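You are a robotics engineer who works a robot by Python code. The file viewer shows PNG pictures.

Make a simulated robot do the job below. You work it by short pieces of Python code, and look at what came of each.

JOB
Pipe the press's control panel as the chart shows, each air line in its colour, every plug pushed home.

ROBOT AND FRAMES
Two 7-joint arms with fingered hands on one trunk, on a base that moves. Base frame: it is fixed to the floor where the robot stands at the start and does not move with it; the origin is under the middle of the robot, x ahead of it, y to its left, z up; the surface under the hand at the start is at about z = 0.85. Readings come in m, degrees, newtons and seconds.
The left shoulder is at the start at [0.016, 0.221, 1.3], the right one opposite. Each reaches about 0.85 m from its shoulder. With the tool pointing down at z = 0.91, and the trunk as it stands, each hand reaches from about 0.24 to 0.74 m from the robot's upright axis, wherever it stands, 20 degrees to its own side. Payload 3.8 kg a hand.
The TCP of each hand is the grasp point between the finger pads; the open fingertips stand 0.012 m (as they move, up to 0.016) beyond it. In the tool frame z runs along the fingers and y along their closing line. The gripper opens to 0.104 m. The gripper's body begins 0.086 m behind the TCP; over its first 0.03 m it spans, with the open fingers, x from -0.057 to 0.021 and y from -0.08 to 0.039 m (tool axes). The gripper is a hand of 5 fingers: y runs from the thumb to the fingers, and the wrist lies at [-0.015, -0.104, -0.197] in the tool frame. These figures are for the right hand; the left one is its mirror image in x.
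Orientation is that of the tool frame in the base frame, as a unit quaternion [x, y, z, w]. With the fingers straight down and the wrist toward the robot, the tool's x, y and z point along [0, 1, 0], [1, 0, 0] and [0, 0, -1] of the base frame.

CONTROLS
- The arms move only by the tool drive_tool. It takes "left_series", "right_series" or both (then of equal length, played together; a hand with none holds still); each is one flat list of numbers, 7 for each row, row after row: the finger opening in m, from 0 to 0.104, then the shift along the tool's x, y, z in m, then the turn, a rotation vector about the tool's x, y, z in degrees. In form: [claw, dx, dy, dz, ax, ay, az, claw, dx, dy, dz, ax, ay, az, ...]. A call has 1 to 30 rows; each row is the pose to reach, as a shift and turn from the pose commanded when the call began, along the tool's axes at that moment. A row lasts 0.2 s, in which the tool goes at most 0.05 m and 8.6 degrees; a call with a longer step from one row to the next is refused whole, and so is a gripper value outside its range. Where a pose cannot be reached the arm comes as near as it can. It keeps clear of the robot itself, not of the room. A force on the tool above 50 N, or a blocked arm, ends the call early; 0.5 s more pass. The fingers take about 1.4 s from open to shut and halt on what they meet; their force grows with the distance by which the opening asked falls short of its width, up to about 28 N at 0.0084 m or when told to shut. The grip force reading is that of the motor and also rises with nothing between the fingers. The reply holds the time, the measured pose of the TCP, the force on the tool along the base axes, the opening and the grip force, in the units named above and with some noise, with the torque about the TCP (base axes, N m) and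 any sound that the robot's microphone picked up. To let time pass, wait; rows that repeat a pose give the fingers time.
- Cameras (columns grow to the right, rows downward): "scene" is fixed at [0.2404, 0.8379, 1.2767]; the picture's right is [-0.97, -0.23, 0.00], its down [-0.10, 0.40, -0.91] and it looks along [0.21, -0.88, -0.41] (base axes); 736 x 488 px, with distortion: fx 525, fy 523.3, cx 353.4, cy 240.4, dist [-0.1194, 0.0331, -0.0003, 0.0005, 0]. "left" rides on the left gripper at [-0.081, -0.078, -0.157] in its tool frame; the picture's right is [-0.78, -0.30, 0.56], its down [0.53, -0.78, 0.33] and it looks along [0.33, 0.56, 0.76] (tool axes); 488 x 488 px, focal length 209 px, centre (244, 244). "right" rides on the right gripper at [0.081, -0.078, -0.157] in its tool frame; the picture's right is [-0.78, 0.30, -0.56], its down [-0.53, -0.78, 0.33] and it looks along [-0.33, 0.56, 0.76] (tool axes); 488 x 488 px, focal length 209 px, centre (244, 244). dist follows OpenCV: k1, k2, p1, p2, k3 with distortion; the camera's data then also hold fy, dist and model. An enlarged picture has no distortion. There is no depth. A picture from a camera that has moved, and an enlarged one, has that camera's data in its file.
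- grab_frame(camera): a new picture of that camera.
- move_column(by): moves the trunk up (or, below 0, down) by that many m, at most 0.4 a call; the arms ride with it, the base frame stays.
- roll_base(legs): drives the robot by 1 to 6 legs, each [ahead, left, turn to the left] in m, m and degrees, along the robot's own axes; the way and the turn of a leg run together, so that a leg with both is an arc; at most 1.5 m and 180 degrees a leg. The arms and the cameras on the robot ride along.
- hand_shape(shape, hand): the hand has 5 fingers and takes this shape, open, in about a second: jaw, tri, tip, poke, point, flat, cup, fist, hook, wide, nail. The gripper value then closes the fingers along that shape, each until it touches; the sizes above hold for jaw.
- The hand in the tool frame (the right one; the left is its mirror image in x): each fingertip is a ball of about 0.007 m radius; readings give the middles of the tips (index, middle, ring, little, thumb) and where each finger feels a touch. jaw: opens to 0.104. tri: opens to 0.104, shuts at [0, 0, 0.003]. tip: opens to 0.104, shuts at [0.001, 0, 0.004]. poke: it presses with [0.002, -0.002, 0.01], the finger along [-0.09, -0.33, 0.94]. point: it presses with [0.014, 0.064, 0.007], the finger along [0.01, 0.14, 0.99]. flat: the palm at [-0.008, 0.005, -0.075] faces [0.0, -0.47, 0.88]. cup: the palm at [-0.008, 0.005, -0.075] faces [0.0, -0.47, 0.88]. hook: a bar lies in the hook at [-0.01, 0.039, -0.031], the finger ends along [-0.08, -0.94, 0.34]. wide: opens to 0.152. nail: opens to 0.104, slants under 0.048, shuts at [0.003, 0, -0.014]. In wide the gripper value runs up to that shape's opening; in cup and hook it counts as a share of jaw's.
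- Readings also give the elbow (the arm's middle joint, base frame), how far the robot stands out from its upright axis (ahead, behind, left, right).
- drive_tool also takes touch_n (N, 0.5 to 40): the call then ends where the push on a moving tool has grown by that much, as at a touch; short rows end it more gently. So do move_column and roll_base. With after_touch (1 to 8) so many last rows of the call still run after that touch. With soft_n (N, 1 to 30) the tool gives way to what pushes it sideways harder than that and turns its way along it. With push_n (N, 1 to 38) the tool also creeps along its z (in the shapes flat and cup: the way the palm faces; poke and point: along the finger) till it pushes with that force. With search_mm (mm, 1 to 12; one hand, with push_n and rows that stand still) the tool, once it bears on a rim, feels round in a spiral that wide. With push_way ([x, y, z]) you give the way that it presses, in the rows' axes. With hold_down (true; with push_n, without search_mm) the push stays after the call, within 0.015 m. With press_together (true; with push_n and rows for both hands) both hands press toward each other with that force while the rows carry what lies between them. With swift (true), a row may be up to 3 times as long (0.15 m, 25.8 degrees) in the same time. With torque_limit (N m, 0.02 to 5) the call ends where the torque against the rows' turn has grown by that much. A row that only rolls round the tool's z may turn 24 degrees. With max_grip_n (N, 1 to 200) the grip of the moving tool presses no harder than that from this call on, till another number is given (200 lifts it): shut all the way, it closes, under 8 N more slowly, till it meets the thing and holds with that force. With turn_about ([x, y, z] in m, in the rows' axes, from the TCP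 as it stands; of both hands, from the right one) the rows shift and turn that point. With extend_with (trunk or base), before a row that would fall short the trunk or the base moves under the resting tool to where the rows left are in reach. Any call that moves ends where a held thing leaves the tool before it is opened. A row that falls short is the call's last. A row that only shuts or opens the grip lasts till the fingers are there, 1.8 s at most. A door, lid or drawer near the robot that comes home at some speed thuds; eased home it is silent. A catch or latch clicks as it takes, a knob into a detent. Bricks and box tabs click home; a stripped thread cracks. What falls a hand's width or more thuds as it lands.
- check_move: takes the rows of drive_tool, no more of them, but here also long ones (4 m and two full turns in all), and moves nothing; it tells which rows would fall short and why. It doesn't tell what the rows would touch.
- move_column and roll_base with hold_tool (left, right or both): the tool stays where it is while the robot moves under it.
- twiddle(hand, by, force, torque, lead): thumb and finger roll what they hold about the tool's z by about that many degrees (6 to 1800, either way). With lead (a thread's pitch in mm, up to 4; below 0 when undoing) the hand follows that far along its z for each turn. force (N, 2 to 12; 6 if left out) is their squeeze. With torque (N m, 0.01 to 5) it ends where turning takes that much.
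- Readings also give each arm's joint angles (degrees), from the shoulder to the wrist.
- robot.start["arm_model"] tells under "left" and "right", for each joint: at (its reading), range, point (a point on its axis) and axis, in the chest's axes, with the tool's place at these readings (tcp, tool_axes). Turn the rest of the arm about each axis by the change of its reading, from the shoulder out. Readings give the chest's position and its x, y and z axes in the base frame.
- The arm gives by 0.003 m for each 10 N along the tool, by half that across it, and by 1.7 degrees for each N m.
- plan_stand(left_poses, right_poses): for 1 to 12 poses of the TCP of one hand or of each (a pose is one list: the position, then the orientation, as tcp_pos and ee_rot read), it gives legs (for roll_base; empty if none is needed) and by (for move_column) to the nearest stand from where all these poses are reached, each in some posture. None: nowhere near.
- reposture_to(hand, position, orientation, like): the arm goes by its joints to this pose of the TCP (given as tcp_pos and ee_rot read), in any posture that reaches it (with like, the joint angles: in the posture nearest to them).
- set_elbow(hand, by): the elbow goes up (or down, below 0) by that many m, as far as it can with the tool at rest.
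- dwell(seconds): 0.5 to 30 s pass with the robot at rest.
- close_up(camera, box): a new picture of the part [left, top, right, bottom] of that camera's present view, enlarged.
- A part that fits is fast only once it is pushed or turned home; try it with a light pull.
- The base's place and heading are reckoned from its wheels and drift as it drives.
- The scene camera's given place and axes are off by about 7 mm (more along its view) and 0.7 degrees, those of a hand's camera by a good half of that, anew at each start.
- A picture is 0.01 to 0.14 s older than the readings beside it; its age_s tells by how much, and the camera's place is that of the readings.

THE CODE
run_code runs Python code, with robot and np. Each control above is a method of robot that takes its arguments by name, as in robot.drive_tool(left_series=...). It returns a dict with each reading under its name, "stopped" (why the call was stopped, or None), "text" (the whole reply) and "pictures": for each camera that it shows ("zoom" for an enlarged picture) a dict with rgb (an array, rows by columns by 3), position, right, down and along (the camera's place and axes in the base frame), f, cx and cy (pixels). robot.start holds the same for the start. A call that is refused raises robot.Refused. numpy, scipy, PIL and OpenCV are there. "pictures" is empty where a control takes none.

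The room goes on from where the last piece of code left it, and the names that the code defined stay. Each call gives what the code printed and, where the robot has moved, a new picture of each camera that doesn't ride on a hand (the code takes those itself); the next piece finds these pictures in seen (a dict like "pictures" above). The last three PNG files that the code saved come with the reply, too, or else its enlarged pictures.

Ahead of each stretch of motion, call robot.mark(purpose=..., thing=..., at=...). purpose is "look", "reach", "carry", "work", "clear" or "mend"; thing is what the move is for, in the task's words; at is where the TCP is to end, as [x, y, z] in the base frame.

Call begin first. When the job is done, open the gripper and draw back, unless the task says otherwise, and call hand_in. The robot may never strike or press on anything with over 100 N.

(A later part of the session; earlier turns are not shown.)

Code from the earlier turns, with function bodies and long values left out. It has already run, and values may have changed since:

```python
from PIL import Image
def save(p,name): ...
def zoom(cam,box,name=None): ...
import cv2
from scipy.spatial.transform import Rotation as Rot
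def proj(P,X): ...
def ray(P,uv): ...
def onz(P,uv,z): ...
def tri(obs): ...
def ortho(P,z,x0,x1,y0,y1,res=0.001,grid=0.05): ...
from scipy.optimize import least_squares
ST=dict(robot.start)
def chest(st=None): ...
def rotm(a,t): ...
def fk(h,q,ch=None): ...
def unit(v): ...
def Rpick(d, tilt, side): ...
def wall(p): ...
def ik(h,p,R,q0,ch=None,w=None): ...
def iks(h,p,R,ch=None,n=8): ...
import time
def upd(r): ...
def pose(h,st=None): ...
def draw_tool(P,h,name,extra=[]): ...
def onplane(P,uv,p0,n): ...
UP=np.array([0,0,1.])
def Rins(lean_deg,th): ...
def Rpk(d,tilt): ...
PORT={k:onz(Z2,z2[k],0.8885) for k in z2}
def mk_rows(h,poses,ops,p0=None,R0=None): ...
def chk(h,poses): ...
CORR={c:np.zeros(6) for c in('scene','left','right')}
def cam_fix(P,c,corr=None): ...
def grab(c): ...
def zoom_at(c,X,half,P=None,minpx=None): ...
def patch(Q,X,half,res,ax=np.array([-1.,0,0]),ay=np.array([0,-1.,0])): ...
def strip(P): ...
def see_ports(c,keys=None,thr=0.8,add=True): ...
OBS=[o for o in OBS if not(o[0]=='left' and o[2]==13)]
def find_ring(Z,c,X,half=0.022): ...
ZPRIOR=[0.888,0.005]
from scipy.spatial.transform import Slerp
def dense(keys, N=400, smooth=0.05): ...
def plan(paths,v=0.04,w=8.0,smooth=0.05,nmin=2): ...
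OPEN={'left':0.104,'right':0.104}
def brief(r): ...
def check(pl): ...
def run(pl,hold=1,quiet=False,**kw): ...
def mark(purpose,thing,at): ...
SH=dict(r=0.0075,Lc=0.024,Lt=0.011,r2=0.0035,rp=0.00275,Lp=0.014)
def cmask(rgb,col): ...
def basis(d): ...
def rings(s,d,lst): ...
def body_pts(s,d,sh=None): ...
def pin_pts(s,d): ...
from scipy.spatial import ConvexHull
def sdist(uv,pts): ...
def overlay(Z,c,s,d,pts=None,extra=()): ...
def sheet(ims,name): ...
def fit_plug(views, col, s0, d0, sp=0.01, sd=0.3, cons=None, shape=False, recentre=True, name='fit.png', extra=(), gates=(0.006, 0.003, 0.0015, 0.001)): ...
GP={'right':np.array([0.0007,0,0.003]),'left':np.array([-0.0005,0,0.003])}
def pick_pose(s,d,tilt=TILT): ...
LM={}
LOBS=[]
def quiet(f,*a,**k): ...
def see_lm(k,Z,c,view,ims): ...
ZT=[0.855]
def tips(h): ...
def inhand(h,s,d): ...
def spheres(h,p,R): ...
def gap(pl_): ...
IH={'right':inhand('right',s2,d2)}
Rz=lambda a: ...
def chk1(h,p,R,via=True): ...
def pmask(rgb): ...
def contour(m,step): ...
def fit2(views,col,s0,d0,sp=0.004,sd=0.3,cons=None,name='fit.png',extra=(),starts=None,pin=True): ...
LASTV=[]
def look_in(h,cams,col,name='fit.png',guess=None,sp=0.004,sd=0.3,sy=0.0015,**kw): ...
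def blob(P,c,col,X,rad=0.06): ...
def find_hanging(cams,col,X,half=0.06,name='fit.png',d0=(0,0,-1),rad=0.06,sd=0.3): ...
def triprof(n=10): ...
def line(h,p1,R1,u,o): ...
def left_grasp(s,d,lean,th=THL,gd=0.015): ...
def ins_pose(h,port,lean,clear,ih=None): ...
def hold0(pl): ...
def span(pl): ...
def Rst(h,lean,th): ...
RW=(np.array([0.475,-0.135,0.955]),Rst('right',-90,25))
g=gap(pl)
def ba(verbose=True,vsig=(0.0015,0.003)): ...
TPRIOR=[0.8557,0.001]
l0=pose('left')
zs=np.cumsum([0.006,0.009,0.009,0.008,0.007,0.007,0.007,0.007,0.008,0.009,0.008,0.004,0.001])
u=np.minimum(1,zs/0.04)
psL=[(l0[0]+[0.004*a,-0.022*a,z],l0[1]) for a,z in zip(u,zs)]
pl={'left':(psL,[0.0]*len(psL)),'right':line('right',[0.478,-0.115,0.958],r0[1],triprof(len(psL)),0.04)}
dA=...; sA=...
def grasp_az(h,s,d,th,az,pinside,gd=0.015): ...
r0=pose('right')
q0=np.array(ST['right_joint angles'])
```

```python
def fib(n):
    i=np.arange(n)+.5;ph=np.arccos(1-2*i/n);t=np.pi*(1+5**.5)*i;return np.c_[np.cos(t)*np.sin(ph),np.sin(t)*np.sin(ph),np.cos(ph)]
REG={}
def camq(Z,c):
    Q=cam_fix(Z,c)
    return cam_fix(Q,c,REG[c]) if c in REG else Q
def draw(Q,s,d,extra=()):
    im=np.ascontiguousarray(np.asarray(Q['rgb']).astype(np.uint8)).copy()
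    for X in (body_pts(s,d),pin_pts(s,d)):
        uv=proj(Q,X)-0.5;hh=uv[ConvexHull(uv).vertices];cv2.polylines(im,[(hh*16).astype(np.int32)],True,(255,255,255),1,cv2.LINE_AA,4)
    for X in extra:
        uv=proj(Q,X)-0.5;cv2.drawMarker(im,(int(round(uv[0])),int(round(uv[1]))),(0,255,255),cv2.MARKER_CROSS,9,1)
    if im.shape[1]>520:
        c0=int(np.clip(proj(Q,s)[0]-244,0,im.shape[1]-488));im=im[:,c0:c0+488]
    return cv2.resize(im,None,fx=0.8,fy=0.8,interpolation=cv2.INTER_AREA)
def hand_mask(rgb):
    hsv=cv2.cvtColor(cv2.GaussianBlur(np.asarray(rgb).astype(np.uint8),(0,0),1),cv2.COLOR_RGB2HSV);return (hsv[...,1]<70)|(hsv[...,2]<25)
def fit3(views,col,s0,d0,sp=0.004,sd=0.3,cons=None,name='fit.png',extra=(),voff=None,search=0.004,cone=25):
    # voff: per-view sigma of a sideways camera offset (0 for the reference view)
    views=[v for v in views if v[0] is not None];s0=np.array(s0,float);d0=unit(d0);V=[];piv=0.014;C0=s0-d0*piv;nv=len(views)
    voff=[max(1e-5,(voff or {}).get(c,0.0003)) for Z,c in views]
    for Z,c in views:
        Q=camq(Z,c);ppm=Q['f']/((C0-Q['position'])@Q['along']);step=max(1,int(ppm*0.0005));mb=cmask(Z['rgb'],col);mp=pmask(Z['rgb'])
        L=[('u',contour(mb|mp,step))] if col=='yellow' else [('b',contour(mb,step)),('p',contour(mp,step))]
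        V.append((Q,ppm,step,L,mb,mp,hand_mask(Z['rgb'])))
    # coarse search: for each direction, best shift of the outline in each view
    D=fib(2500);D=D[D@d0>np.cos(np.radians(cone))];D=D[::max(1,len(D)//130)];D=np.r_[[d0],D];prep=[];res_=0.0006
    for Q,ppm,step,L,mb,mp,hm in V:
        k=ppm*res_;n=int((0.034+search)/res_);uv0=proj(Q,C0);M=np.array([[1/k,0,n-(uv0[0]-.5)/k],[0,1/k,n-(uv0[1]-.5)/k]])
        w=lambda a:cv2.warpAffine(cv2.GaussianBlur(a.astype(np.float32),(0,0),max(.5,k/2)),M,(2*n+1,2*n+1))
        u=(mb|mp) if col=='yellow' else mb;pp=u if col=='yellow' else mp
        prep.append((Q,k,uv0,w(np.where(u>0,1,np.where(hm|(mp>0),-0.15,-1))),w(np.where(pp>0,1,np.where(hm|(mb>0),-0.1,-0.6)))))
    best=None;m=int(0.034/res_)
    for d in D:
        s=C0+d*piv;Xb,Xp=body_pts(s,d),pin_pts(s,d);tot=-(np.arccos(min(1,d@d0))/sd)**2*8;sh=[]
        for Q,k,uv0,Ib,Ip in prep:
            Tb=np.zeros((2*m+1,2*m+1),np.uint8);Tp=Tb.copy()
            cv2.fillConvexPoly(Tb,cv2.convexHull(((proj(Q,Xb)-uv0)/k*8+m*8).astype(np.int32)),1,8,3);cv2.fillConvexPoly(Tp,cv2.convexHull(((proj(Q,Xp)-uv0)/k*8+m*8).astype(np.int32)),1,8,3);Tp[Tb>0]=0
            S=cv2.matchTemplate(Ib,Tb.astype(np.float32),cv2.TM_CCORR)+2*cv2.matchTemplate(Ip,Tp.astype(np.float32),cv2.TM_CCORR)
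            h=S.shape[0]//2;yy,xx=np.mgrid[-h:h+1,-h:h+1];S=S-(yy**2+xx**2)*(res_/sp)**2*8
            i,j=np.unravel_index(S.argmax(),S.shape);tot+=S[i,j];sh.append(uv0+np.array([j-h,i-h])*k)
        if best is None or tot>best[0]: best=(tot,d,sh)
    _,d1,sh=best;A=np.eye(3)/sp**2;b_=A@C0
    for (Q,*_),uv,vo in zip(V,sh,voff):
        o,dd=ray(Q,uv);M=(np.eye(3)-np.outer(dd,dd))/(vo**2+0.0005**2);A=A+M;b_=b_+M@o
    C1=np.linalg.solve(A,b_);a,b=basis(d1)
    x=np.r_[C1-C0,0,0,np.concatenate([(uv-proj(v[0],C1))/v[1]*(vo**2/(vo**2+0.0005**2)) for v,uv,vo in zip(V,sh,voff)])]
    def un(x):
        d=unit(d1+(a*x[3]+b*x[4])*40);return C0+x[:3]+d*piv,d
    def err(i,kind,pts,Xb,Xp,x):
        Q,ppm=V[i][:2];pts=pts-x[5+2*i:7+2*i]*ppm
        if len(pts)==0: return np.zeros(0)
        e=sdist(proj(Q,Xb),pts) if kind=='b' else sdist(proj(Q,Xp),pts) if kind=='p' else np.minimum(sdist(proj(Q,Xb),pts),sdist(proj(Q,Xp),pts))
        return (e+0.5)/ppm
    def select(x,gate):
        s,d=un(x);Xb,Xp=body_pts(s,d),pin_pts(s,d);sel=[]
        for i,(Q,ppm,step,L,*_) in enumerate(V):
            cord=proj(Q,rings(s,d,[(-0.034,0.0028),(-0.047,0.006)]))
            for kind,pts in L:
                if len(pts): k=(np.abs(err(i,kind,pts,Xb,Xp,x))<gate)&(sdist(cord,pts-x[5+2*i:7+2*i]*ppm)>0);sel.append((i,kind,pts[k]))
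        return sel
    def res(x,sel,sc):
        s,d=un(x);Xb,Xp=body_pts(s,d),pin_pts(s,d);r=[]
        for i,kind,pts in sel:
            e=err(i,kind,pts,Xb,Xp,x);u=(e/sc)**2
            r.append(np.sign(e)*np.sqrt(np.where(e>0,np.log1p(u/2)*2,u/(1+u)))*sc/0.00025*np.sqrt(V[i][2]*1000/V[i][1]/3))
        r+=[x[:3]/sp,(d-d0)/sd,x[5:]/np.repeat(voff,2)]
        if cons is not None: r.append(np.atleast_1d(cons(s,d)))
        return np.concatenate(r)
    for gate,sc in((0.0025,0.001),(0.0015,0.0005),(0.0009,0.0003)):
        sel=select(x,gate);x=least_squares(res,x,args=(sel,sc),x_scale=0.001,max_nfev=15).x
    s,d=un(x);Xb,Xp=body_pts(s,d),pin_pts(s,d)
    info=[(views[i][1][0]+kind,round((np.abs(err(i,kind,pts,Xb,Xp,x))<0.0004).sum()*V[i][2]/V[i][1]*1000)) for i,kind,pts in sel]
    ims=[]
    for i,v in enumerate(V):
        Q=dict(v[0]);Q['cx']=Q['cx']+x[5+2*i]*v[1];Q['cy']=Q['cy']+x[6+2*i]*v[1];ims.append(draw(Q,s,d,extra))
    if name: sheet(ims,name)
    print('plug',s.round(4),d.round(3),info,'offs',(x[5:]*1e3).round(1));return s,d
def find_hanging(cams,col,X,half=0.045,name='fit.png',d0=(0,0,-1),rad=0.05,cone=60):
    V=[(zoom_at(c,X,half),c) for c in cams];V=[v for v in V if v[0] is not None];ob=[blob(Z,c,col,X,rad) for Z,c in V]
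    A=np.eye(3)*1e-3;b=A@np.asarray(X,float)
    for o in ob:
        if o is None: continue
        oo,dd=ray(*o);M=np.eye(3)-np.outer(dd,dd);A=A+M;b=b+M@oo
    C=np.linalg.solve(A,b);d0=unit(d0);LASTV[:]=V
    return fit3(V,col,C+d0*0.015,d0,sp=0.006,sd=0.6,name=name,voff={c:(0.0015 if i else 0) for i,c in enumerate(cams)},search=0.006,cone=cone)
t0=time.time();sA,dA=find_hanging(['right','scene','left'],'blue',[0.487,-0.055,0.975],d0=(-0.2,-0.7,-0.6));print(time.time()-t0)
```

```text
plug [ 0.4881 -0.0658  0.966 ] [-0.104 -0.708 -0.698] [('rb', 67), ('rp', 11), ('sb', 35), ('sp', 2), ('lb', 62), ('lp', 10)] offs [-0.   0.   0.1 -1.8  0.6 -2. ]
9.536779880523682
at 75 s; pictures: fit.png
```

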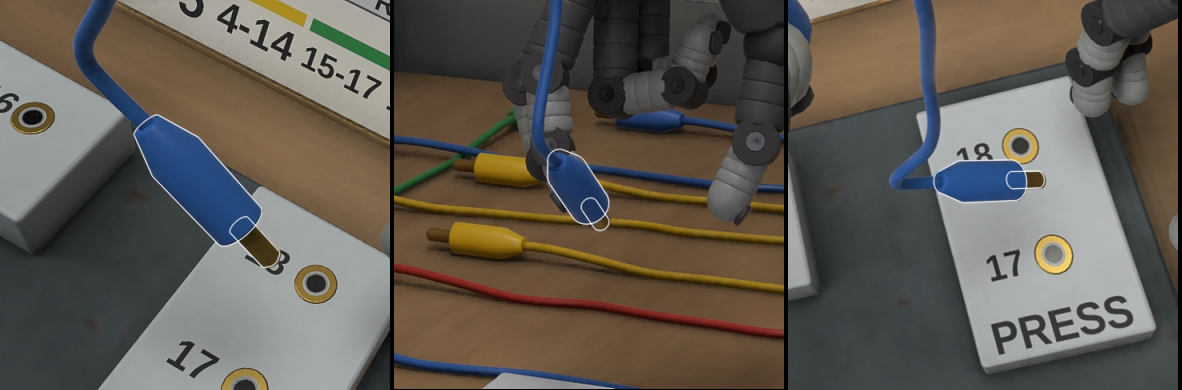

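```python
for th in(32,38):
  for az in(-90,-75,-60,-45,-30):
    p,R=grasp_az('right',sA,dA,th,az,-1);q,e=ik('right',p,R,q0)
    S,rr=spheres('right',p,R);kink=sA-dA*0.058;top=pose('left')[0]+[0.01,-0.03,0];cord=kink+np.linspace(0,1,40)[:,None]*(top-kink)
    D=(np.linalg.norm(S[:-1,None]-cord[None],axis=2)-rr[:-1,None]).min(1)
    print(th,az,'z',R[:,2].round(2),'y',R[:,1].round(2),'rot %.0f'%np.degrees(Rot.from_matrix(r0[1].T@R).magnitude()),'ik %.1f'%e,q.round(0),'cord %.3f %d'%(D.min(),D.argmin()),'low %.3f'%(S[:,2]-rr).min(),gap({'right':([(p,R)],[0])}))
Image.fromarray(np.zeros((8,8,3),np.uint8)).save('a.png')
```

```text
32 -90 z [-0.03 -0.23 -0.97] y [ 0.99 -0.15  0.  ] rot 39 ik 0.0 [ 29.  25. -39. 109.   2. -97.  41.] cord -0.023 2 low 0.966 (0.032, 0, 10, 0)
32 -75 z [ 0.1  -0.27 -0.96] y [ 0.93 -0.32  0.19] rot 44 ik 0.0 [ 16.   9. -29. 111. -27. -93.  38.] cord -0.012 2 low 0.966 (0.069, 0, 6, 0)
32 -60 z [ 0.22 -0.32 -0.92] y [ 0.81 -0.47  0.36] rot 53 ik 0.0 [ 14.   8. -34. 108. -42. -92.  53.] cord -0.009 3 low 0.966 (0.095, 0, 10, 1)
32 -45 z [ 0.32 -0.4  -0.86] y [ 0.63 -0.59  0.51] rot 64 ik 0.0 [  9.  -0. -32. 103. -61. -89.  64.] cord -0.004 3 low 0.966 (0.117, 0, 10, 1)
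32 -30 z [ 0.39 -0.48 -0.78] y [ 0.41 -0.67  0.62] rot 77 ik 0.0 [  5. -13. -26.  94. -84. -84.  78.] cord 0.003 3 low 0.966 (0.135, 0, 10, 2)
38 -90 z [-0.02 -0.13 -0.99] y [ 0.99 -0.15  0.  ] rot 33 ik 0.0 [ 28.  29. -37. 111.   8. -93.  44.] cord -0.013 2 low 0.966 (0.033, 0, 10, 0)
38 -75 z [ 0.14 -0.17 -0.98] y [ 0.93 -0.32  0.19] rot 39 ik 0.0 [ 18.  19. -33. 114. -16. -92.  48.] cord -0.005 2 low 0.966 (0.07, 0, 6, 0)
38 -60 z [ 0.28 -0.23 -0.93] y [ 0.81 -0.47  0.36] rot 49 ik 0.0 [  9.   8. -30. 112. -40. -87.  54.] cord -0.001 3 low 0.966 (0.097, 0, 10, 1)
38 -45 z [ 0.39 -0.32 -0.86] y [ 0.63 -0.59  0.51] rot 61 ik 0.0 [  4.  -2. -29. 107. -62. -81.  65.] cord 0.003 3 low 0.966 (0.12, 0, 10, 1)
38 -30 z [ 0.48 -0.42 -0.77] y [ 0.41 -0.67  0.62] rot 74 ik 0.0 [  1. -13. -25.  99. -84. -76.  81.] cord 0.010 3 low 0.966 (0.139, 0, 10, 2)
at 75 s; pictures: a.png
```

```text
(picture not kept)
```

```python
pg,Rg=grasp_az('right',sA,dA,36,-36,-1);e=unit(Rg[:,2]-dA*(Rg[:,2]@dA));pre=pg-e*0.028
pl=plan({'right':[(0.6,np.array([0.445,-0.095,0.985]),Slerp([0,1],Rot.from_matrix([r0[1],Rg]))(0.7).as_matrix(),0.04),(1,pre,Rg,0.04)]},smooth=0.1)
pts=sA+np.linspace(0.014,-0.058,12)[:,None]*dA
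tp=np.array([[0.008,0.028,0.004],[-0.009,0.028,0.004],[0,-0.029,0.003],[0.008,0.04,-0.02],[0,-0.036,-0.02]])
print('tips to plug',np.round([np.linalg.norm((tp@R.T+p)[:,None]-pts[None],axis=2).min()-0.015 for p,R in pl['right'][0]],3),gap(pl))
if check(pl):
    mark('mend','blue air line 8-1, loose plug',pre);run(pl,hold=1)
    sA,dA=find_hanging(['right','scene','left'],'blue',sA-dA*0.015,half=0.04,d0=dA,cone=15,rad=0.02)
```

```text
tips to plug [0.02  0.019 0.02  0.021 0.024 0.027 0.03  0.03  0.025 0.022 0.02 ] (0.099, 1, 10, 8)
11 rows: every row is in reach
t 78.0 stopped: None
  left [0.4746, -0.0201, 1.2315] F [0.0, -0.2, -0.6] T [0.02, 0.02, 0.0] open 0.0056 6.5 q [80.8, 10.8, -61.5, 97.8, 49.4, -89.9, 79.4] elb [0.3043, 0.3576, 1.261]
  right [0.4619, -0.062, 0.9909] F [0.2, -0.2, -0.3] T [0.0, 0.04, 0.04] open 0.0393 0.0 q [8.4, 7.8, -39.2, 108.3, -62.1, -96.1, 76.4] elb [0.0756, -0.1383, 1.0119]
  extra {'left_touch': [[-0.0048, 0.0022, 0.0028], [0.0054, 0.0039, 0.0053], None, None, [0.0004, -0.0072, 0.0027]], "right joints allow a turn about the tool's z of": [50.0, -160.0]}
plug [ 0.4848 -0.0586  0.9731] [-0.228 -0.679 -0.698] [('rb', 24), ('rp', 1), ('sb', 23), ('sp', 4), ('lb', 12)] offs [ 0.   0.  -0.   2.2 -4.4 -5.3]
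at 78 s; pictures: scene, fit.png
```

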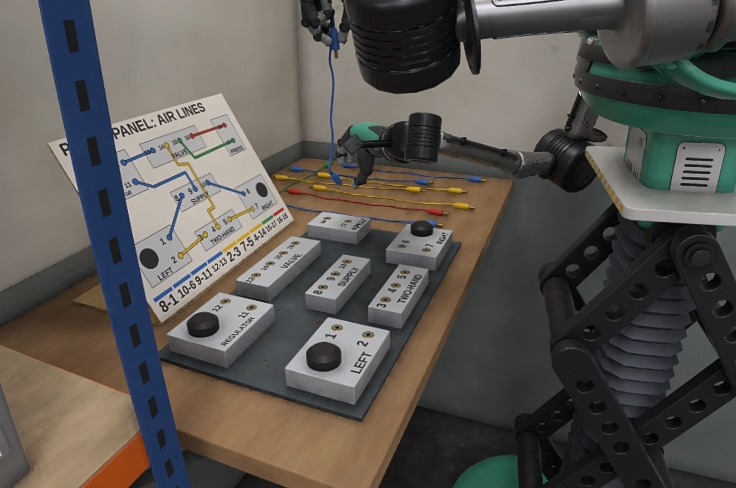

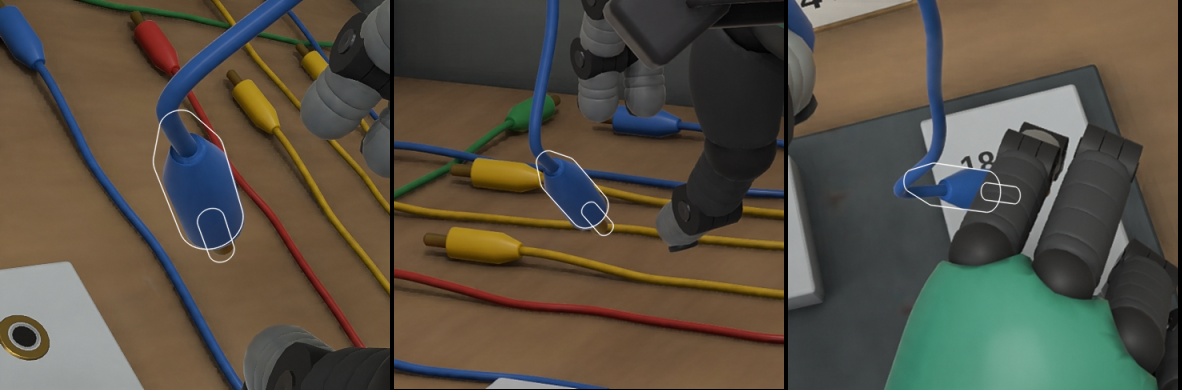

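```python
s_prev=np.array([0.4881,-0.0658,0.966]);d_prev=unit([-0.104,-0.708,-0.698])
V=[(zoom_at(c,s_prev-d_prev*0.012,0.04),c) for c in('right','scene')]
sA,dA=fit3(V,'blue',s_prev,d_prev,sp=0.003,sd=0.05,cone=6,voff={'right':0,'scene':0.002},extra=tips('right'))
```

```text
plug [ 0.4886 -0.0703  0.9662] [-0.124 -0.74  -0.661] [('rb', 38), ('rp', 3), ('sb', 29), ('sp', 3)] offs [-0.  -0.   0.3 -0.3]
at 78 s; pictures: fit.png
```

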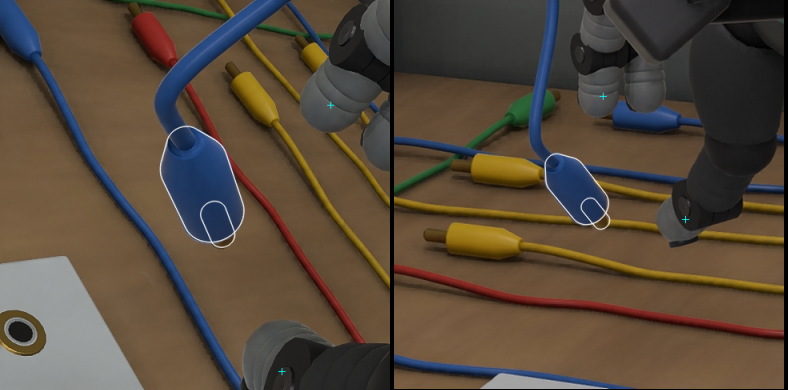

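```python
dA=unit([-0.11,-0.725,-0.68])
pg,Rg=grasp_az('right',sA,dA,36,-36,-1)
ps,_=line('right',pg,Rg,triprof(5),0);ps+=[ps[-1]]*3
mark('mend','blue air line 8-1, loose plug',pg)
r=run({'right':(ps,[0.038,0.036,0.033,0.03,0.026,0,0,0])},hold=1,max_grip_n=9)
def look_in(h,cams,col,name='fit.png',guess=None,sp=0.003,sd=0.2,sy=0.0012,cone=18,**kw):
    p,R=pose(h);a,b=guess or IH[h];s=p+R@a;d=R@b
    V=[(zoom_at(c,s-d*0.008,0.035),c) for c in cams];LASTV[:]=V
    c0=np.array([0.0,-0.0015,0.0042])
    def cons(s,d):
        a=R.T@(s-p);b=R.T@d;t=(a-c0)@b;e=a-t*b-c0;return [e[1]/sy,e@unit(np.cross([0,1,0],b))/0.002]
    s,d=fit3(V,col,s,d,sp=sp,sd=sd,extra=tips(h),cons=cons,name=name,cone=cone,voff={c:(0 if c==h else 0.0025) for c in cams},**kw)
    a,b=inhand(h,s,d);t=(a-c0)@b;n=unit(np.cross([0,1,0],b))
    print('  grasp %.1f mm behind shoulder, side %.1f, y %.1f'%(t*1e3,-(a-c0)@n*1e3,(a-t*b)[1]*1e3));IH[h]=(a,b);return s,d
p,R=pose('right');IH['right']=(R.T@(sA-p),R.T@dA)
look_in('right',['right','scene'],'blue')
```

```text
t 81.2 stopped: None
  left [0.4745, -0.0201, 1.2316] F [0.2, -0.2, 0.3] T [0.01, 0.02, -0.01] open 0.0051 5.8 q [80.8, 10.8, -61.5, 97.8, 49.4, -89.9, 79.4] elb [0.3043, 0.3576, 1.261]
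  right [0.4891, -0.0559, 0.9814] F [-0.4, -0.1, -0.4] T [-0.01, -0.02, 0.03] open 0.0 0.0 q [12.2, 5.6, -38.8, 100.4, -62.2, -93.7, 78.6] elb [0.0968, -0.1254, 1.0217]
  extra {'left_mean force': [0.05, -0.04, -0.31], 'left_touch': [[-0.0049, 0.0035, 0.0034], [0.0054, 0.0039, 0.0047], None, None, [0.0001, -0.008, 0.0036]], 'right_mean force': [-0.05, 0.05, -0.08], "right joints allow a turn about the tool's z of": [40.0, -150.0]}
plug [ 0.4861 -0.0672  0.967 ] [-0.42  -0.739 -0.527] [('rb', 2), ('rp', 0), ('sb', 2), ('sp', 5)] offs [-0.   0.  -1.3  2.3]
in hand right [-0.0104 -0.0029  0.015 ] [-0.829 -0.054  0.557] angle -56.1
  grasp 14.7 mm behind shoulder, side -3.2, y -2.1
at 81 s; pictures: scene, fit.png
```

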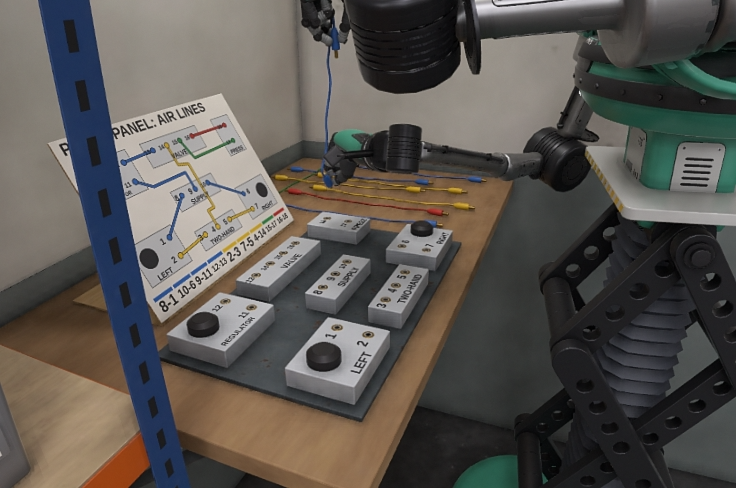

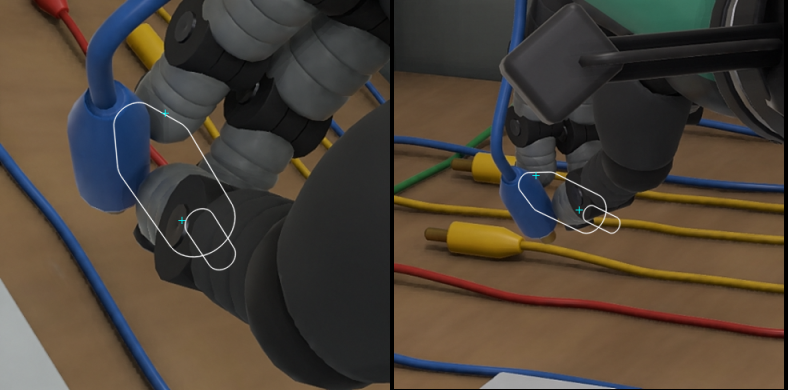

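```python
X=np.array([0.495,-0.05,1.02]);V=[(zoom_at(c,X,0.09),c) for c in('right','scene','left')];sheet([v[0]['rgb'] for v in V],'a.png')
```

```text
at 81 s; pictures: a.png
```

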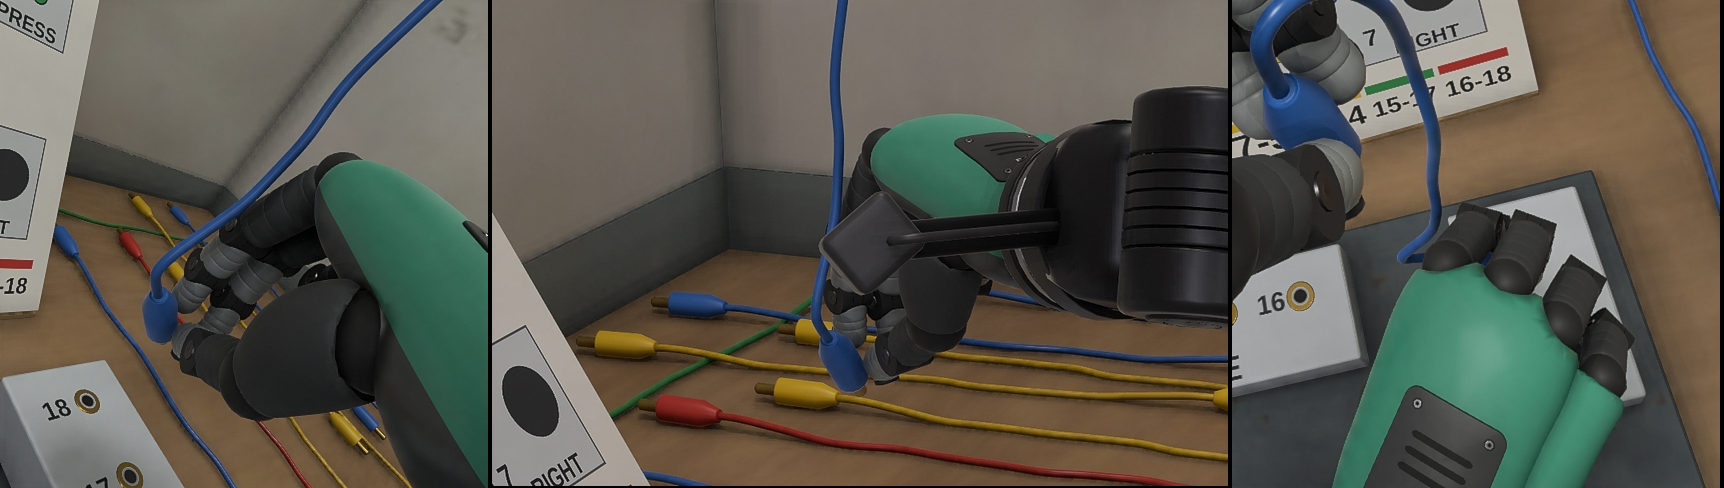

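```python
p0,R0=pose('right');mark('mend','blue air line 8-1, loose plug',p0)
r=run({'right':([(p0,R0)]*6,[0.03]*6)},hold=4);print(ST['right_fingertips'])
X=np.array([0.495,-0.05,1.0]);V=[(zoom_at(c,X,0.06),c) for c in('right','scene','left')];sheet([v[0]['rgb'] for v in V],'a.png')
V=[(zoom_at(c,sA-dA*0.012,0.04),c) for c in('right','scene')]
sA2,dA2=fit3(V,'blue',sA+[0.004,0,0],dA,sp=0.006,sd=0.2,cone=20,search=0.012,voff={'right':0,'scene':0.002},extra=tips('right'));inhand('right',sA2-dA2*0.015,dA2)
```

```text
t 84.0 stopped: None
  left [0.4745, -0.0201, 1.2316] F [-0.2, -0.8, 0.1] T [-0.04, 0.03, -0.02] open 0.0051 6.3 q [80.8, 10.8, -61.5, 97.8, 49.4, -89.9, 79.4] elb [0.3043, 0.3576, 1.261]
  right [0.4891, -0.0559, 0.9814] F [0.6, -0.2, -0.2] T [0.04, 0.03, 0.03] open 0.0288 0.2 q [12.2, 5.6, -38.8, 100.4, -62.2, -93.7, 78.6] elb [0.0968, -0.1254, 1.0217]
  extra {'left_mean force': [-0.01, 0.03, -0.29], 'left_touch': [[-0.0056, 0.0032, 0.003], [0.0062, 0.0037, 0.005], None, None, [-0.0004, -0.0082, 0.003]], 'right_mean force': [0.05, 0.08, -0.07], "right joints allow a turn about the tool's z of": [40.0, -150.0]}
[[0.0086, 0.022, 0.0045], [-0.0089, 0.0221, 0.004], [-0.0253, -0.007, -0.0549], [-0.036, -0.0085, -0.062], [-0.0006, -0.0218, 0.0033]]
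plug [ 0.4968 -0.0664  0.964 ] [-0.116 -0.74  -0.662] [('rb', 35), ('rp', 0), ('sb', 31), ('sp', 0)] offs [-0.   0.  -0.9 -1.5]
in hand right [ 0.0072 -0.0001  0.0097] [-0.606  0.018  0.795] angle -37.3
at 84 s; pictures: scene, a.png, fit.png
```

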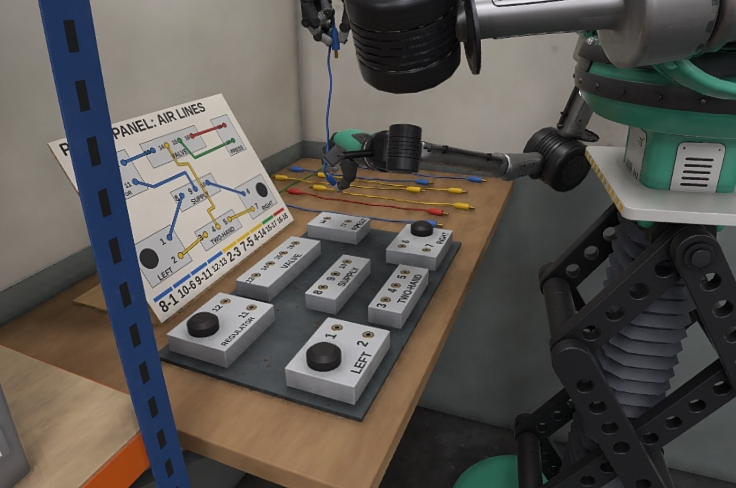

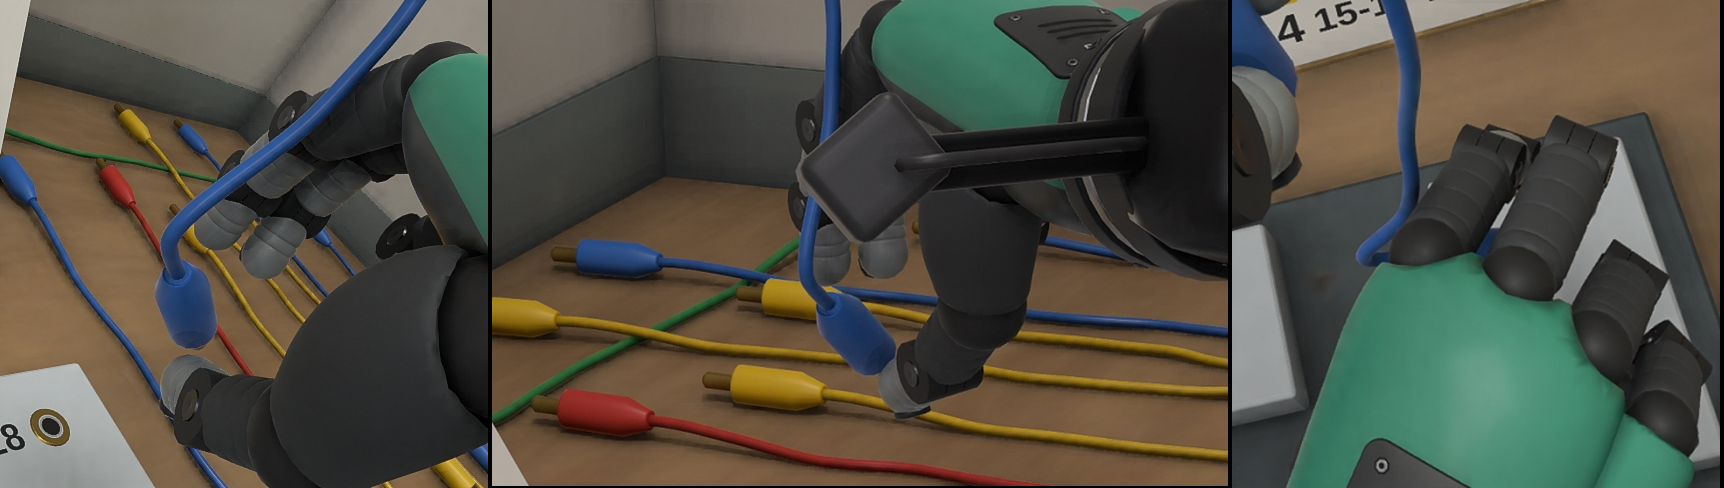

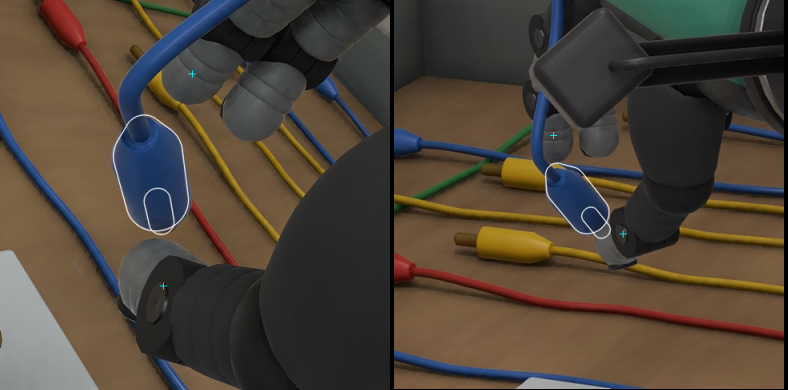

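```python
IDX=np.array([[0.014,0.036,-0.066,0.011],[0.013,0.04,-0.047,0.0095],[0.011,0.037,-0.028,0.009],[0.012,0.015,-0.08,0.013],[0.01,-0.01,-0.095,0.014]])
def cordgap(p,R,s,d):
    kink=s-d*0.052+[0,0,0.004];cord=kink+np.linspace(0,0.2,80)[:,None]*UP;S=IDX[:,:3]@R.T+p
    return (np.linalg.norm(S[:,None]-cord[None],axis=2)-IDX[:,3:]).min()-0.002
print('now',cordgap(*pose('right'),sA,dA),cordgap(*pose('right'),sA2,dA2))
q0=np.array(ST['right_joint angles'])
for th,az in[(36,-36),(36,-15),(36,0),(42,-25),(42,-15),(42,-5),(47,-30)]:
    p,R=grasp_az('right',sA,dA,th,az,-1);q,e=ik('right',p,R,q0);S,rr=spheres('right',p,R)
    print(th,az,'cord %.3f'%cordgap(p,R,sA,dA),'ik %.1f'%e,q.round(0),'low %.3f'%(S[:,2]-rr).min(),S[(S[:,2]-rr).argmin()],fk('right',q)[2][3])
Image.fromarray(np.zeros((8,8,3),np.uint8)).save('a.png')
```

```text
now -0.0027963811017764732 0.0061074221573967895
36 -36 cord -0.002 ik 0.0 [ 12.   6. -39. 101. -62. -94.  78.] low 0.966 [ 0.49   -0.0585  0.9776] [ 0.0948 -0.1252  1.0173]
36 -15 cord 0.008 ik 0.0 [  15.   -1.  -40.   85.  -77. -102.   99.] low 0.966 [ 0.49   -0.0584  0.9775] [ 0.1101 -0.0899  1.0229]
36 0 cord 0.015 ik 0.0 [  17.  -11.  -33.   71.  -90. -106.  113.] low 0.950 [0.3892 0.142  1.0052] [ 0.1202 -0.0454  1.0344]
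42 -25 cord 0.010 ik 0.0 [ 11.   6. -41.  97. -70. -94.  93.] low 0.966 [ 0.4898 -0.0585  0.9776] [ 0.0894 -0.1264  1.0159]
42 -15 cord 0.015 ik 0.0 [ 14.   3. -43.  89. -76. -99. 103.] low 0.965 [ 0.4898 -0.0584  0.9775] [ 0.1011 -0.11    1.0189]
42 -5 cord 0.018 ik 0.0 [  15.   -2.  -41.   80.  -83. -103.  112.] low 0.950 [0.3626 0.1263 1.005 ] [ 0.1094 -0.0832  1.0234]
47 -30 cord 0.014 ik 0.0 [  8.  10. -40. 104. -65. -88.  92.] low 0.966 [ 0.4897 -0.0586  0.9776] [ 0.0736 -0.147   1.0138]
at 84 s; pictures: a.png
```

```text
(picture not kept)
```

```python
pg,Rg=grasp_az('right',sA,dA,41,-15,-1)
pl={'right':line('right',pg,Rg,triprof(10),0.03)}
if check(pl):
    mark('mend','blue air line 8-1, loose plug',pg);run(pl,hold=2)
    V=[(zoom_at(c,sA-dA*0.012,0.04),c) for c in('right','scene','left')]
    sA2,dA2=fit3(V[:2],'blue',sA,dA,sp=0.005,sd=0.15,cone=15,search=0.01,voff={'right':0,'scene':0.002},extra=tips('right'));inhand('right',sA2-dA2*0.015,dA2)
```

```text
10 rows: every row is in reach
t 86.4 stopped: None
  left [0.4745, -0.0201, 1.2316] F [-0.1, -0.5, -0.1] T [-0.01, -0.03, -0.01] open 0.0051 6.3 q [80.8, 10.8, -61.5, 97.8, 49.4, -89.9, 79.4] elb [0.3043, 0.3576, 1.261]
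  right [0.4904, -0.0587, 0.9789] F [-0.4, 0.3, 0.2] T [-0.01, 0.0, 0.0] open 0.0288 0.1 q [13.7, 2.0, -41.4, 88.1, -76.5, -99.2, 101.6] elb [0.1007, -0.1059, 1.021]
  extra {'left_mean force': [0.05, -0.13, -0.54], 'left_touch': [[-0.0053, 0.0031, 0.0027], [0.0055, 0.0043, 0.0042], None, None, [0.0007, -0.0078, 0.0027]], 'right_mean force': [0.26, -0.28, -0.27], "right joints allow a turn about the tool's z of": [40.0, -340.0]}
plug [ 0.493  -0.0709  0.9631] [-0.1   -0.749 -0.655] [('rb', 32), ('rp', 0), ('sb', 13), ('sp', 0)] offs [-0.  -0.  -0.2  1.1]
in hand right [ 0.0012 -0.0029  0.0066] [-0.648  0.03   0.761] angle -40.4
at 86 s; pictures: scene, fit.png
```

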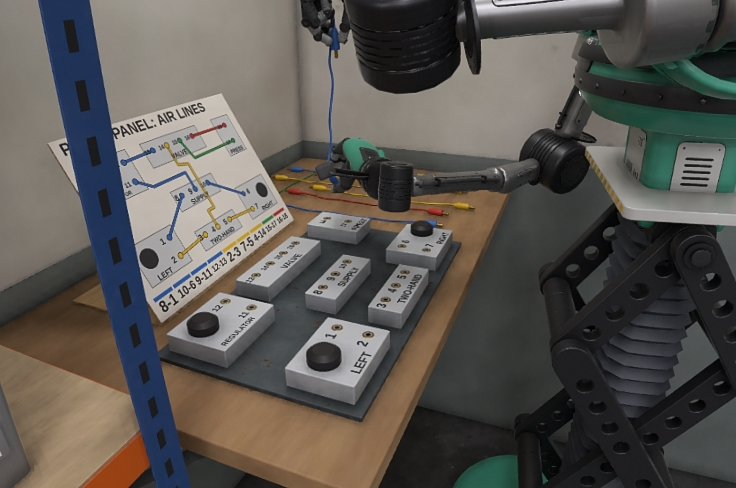

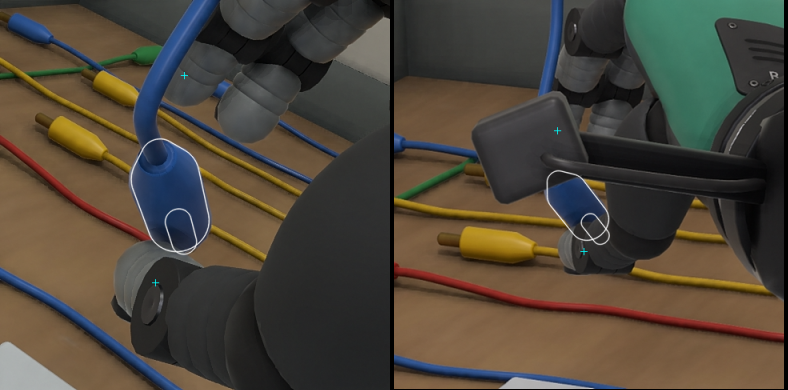

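```python
p0,R0=pose('right');pg=sA2-dA2*0.015-R0@(GP['right']+[-0.0005,-0.001,0])
ps,_=line('right',pg,R0,triprof(3),0);ps+=[ps[-1]]*3
mark('mend','blue air line 8-1, loose plug',pg)
r=run({'right':(ps,[0.03,0.028,0.025,0,0,0])},hold=1,max_grip_n=9)
p,R=pose('right');IH['right']=(R.T@(sA2-p),R.T@dA2)
look_in('right',['right','scene'],'blue')
```

```text
t 89.1 stopped: None
  left [0.4745, -0.0201, 1.2316] F [-0.6, 0.1, -0.9] T [-0.02, -0.04, -0.02] open 0.0051 6.0 q [80.8, 10.8, -61.5, 97.8, 49.4, -89.9, 79.4] elb [0.3043, 0.3576, 1.261]
  right [0.4918, -0.0587, 0.9771] F [-0.2, -0.5, 0.1] T [-0.01, 0.03, -0.02] open 0.0055 6.6 q [14.2, 1.5, -41.4, 86.9, -76.5, -99.0, 102.1] elb [0.1052, -0.1042, 1.0233]
  extra {'left_mean force': [-0.09, -0.09, -0.2], 'left_touch': [[-0.0056, 0.0031, 0.0032], [0.0065, 0.0042, 0.005], None, None, [-0.0008, -0.0081, 0.0027]], 'right_mean force': [0.25, 0.21, 0.29], 'right_touch': [[0.0049, 0.0037, -0.0023], [-0.0075, 0.0066, 0.005], None, None, [0.0009, -0.0071, 0.002]], "right joints allow a turn about the tool's z of": [40.0, -340.0]}
plug [ 0.4925 -0.0661  0.9611] [ 0.022 -0.414 -0.91 ] [('rb', 20), ('rp', 0), ('sb', 4), ('sp', 3)] offs [ 0.  -0.   1.   2.6]
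in hand right [-0.0078 -0.0062  0.0145] [-0.455 -0.36   0.814] angle -29.2
  grasp 13.7 mm behind shoulder, side 1.8, y -1.3
at 89 s; pictures: scene, fit.png
```

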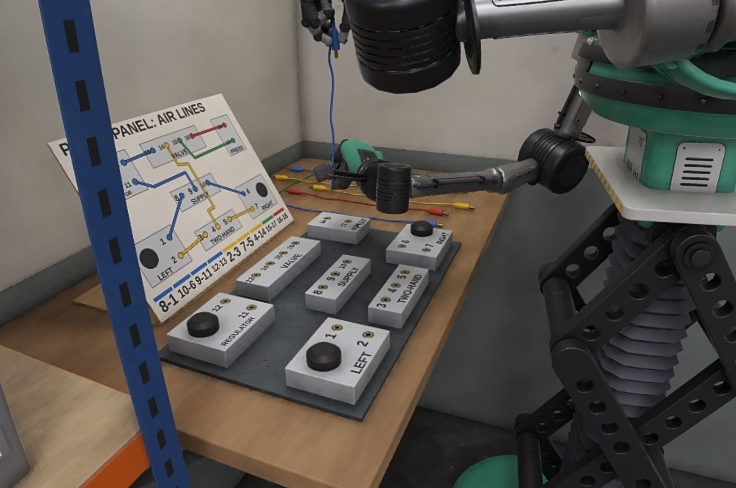

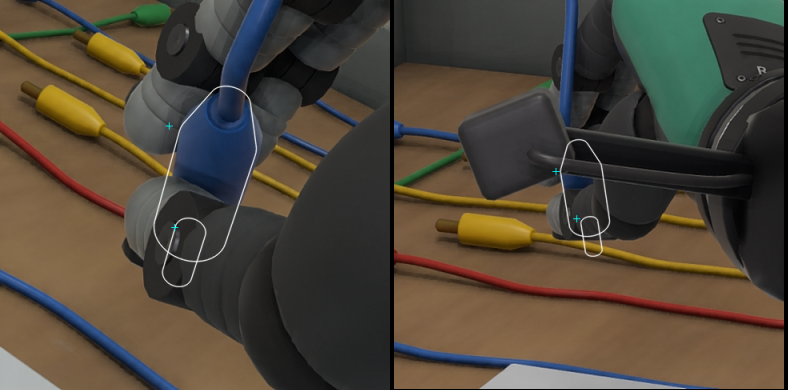

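```python
def ins_pose(h,port,lean,clear,ih=None):
    a,b=ih or IH[h];th=np.degrees(np.arctan2(abs(b[0]),b[2]));R=Rst(h,lean,th) if (b[0]>0)==(h=='left') else Rins(lean,th)@(np.diag([-1.,-1,1]) if h=='left' else np.eye(3));d=R@b
    v=np.cross(d,[0,0,-1.]);n=np.linalg.norm(v);R=Rot.from_rotvec(v*(np.arcsin(n)/n if n>1e-6 else 1)).as_matrix()@R
    return PORT[port]+[0,0,SH['Lp']+clear]-R@a,R
b=unit([-0.35,-0.25,0.9]);IH['right']=(np.array([0,-0.001,0.004])+0.015*b,b)
pR,RR=ins_pose('right',8,-90,0.05);pL,RL=ins_pose('left',1,90,0.05)
r0,l0=pose('right'),pose('left')
pl=hold0(plan({'right':[(0.45,np.array([0.48,-0.03,1.0]),RR,0),(0.78,np.array([0.455,0.12,1.02]),RR,0),(1,pR,RR,0)],
               'left':[(0.45,np.array([0.47,0.08,1.21]),l0[1],0),(0.78,np.array([0.42,0.28,1.08]),RL,0),(1,pL,RL,0)]},v=0.035,w=7,smooth=0.07))
g=gap(pl);print(g,span(pl))
if check(pl) and g[0]>0.025:
    mark('carry','blue air line 8-1',pR);run(pl,hold=2)
    sheet([grab('left')['rgb'],grab('right')['rgb']],'hands.png')
```

```text
(0.011, 21, 8, 8) [0.257 0.257 0.113]
22 rows: every row is in reach
at 90 s; pictures: scene
```

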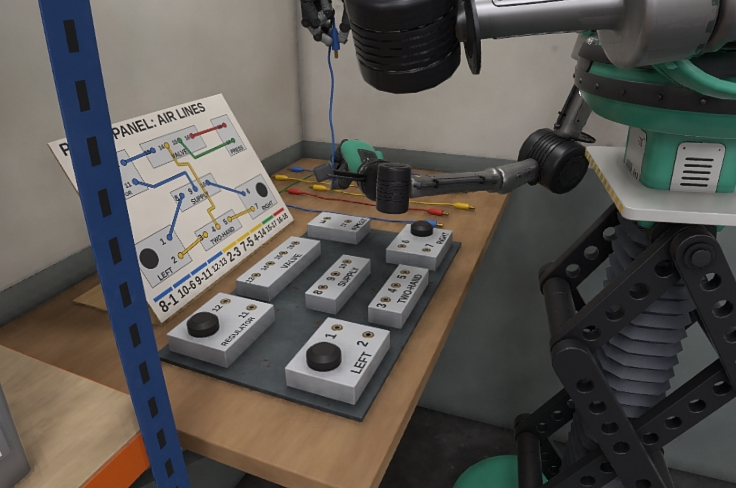

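```python
pR,RR=ins_pose('right',8,-68,0.05);pL,RL=ins_pose('left',1,62,0.05)
pl=hold0(plan({'right':[(0.45,np.array([0.48,-0.03,1.0]),RR,0),(0.78,np.array([0.455,0.12,1.02]),RR,0),(1,pR,RR,0)],
               'left':[(0.45,np.array([0.47,0.08,1.21]),l0[1],0),(0.78,np.array([0.42,0.28,1.08]),RL,0),(1,pL,RL,0)]},v=0.035,w=7,smooth=0.07))
g=gap(pl);print(g,span(pl))
if check(pl) and g[0]>0.025:
    mark('carry','blue air line 8-1',pR);run(pl,hold=2)
    sheet([grab('left')['rgb'],grab('right')['rgb']],'hands.png')
    look_in('right',['right','left','scene'],'blue',name='f0.png',cone=30,sd=0.4)
    look_in('left',['left','right','scene'],'blue',name='f1.png')
```

```text
(0.078, 24, 7, 10) [0.257 0.257 0.113]
25 rows: every row is in reach
t 95.6 stopped: None
  left [0.3969, 0.2825, 0.9698] F [-0.2, -0.4, -1.5] T [0.0, -0.01, 0.01] open 0.005 6.0 q [31.8, 74.1, -52.8, 119.5, 77.6, -37.1, 15.7] elb [0.0847, 0.5992, 1.2202]
  right [0.4499, 0.1831, 0.9681] F [0.0, -0.7, -0.2] T [0.01, -0.01, 0.02] open 0.0023 6.0 q [30.8, 26.3, -56.2, 108.5, 20.2, -49.4, 48.1] elb [0.1644, -0.2218, 1.0695]
  extra {'left_mean force': [-0.2, 0.09, -0.05], 'left_touch': [[-0.0048, 0.0033, 0.0035], [0.0064, 0.0042, 0.0047], None, None, [0.0005, -0.008, 0.0033]], 'right_mean force': [0.25, 0.26, -0.29], 'right_touch': [[0.0043, -0.0008, -0.0004], [-0.0082, 0.0062, 0.0046], None, None, [-0.001, -0.0075, 0.002]], "left joints allow a turn about the tool's z of": [180.0, -150.0], "right joints allow a turn about the tool's z of": [90.0, -30.0]}
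plug [0.4508 0.1866 0.9578] [ 0.086  0.389 -0.917] [('rb', 13), ('rp', 0), ('lb', 20), ('lp', 4), ('sb', 0), ('sp', 0)] offs [ 0.  -0.   1.8 -0.2  0.   0. ]
in hand right [-0.001  -0.0005  0.0108] [-0.028 -0.014  1.   ] angle -1.6
  grasp 6.6 mm behind shoulder, side 0.8, y -0.4
plug [0.3958 0.279  0.9492] [-0.023 -0.094 -0.995] [('lb', 32), ('lp', 0), ('rb', 41), ('rp', 4), ('sb', 43), ('sp', 8)] offs [ 0.  -0.  -0.6 -1.4 -1.   0.9]
in hand left [0.0037 0.0001 0.0206] [ 0.256 -0.001  0.967] angle 14.8
  grasp 16.8 mm behind shoulder, side 0.6, y 0.1
at 96 s; pictures: scene, hands.png, f0.png, f1.png
```

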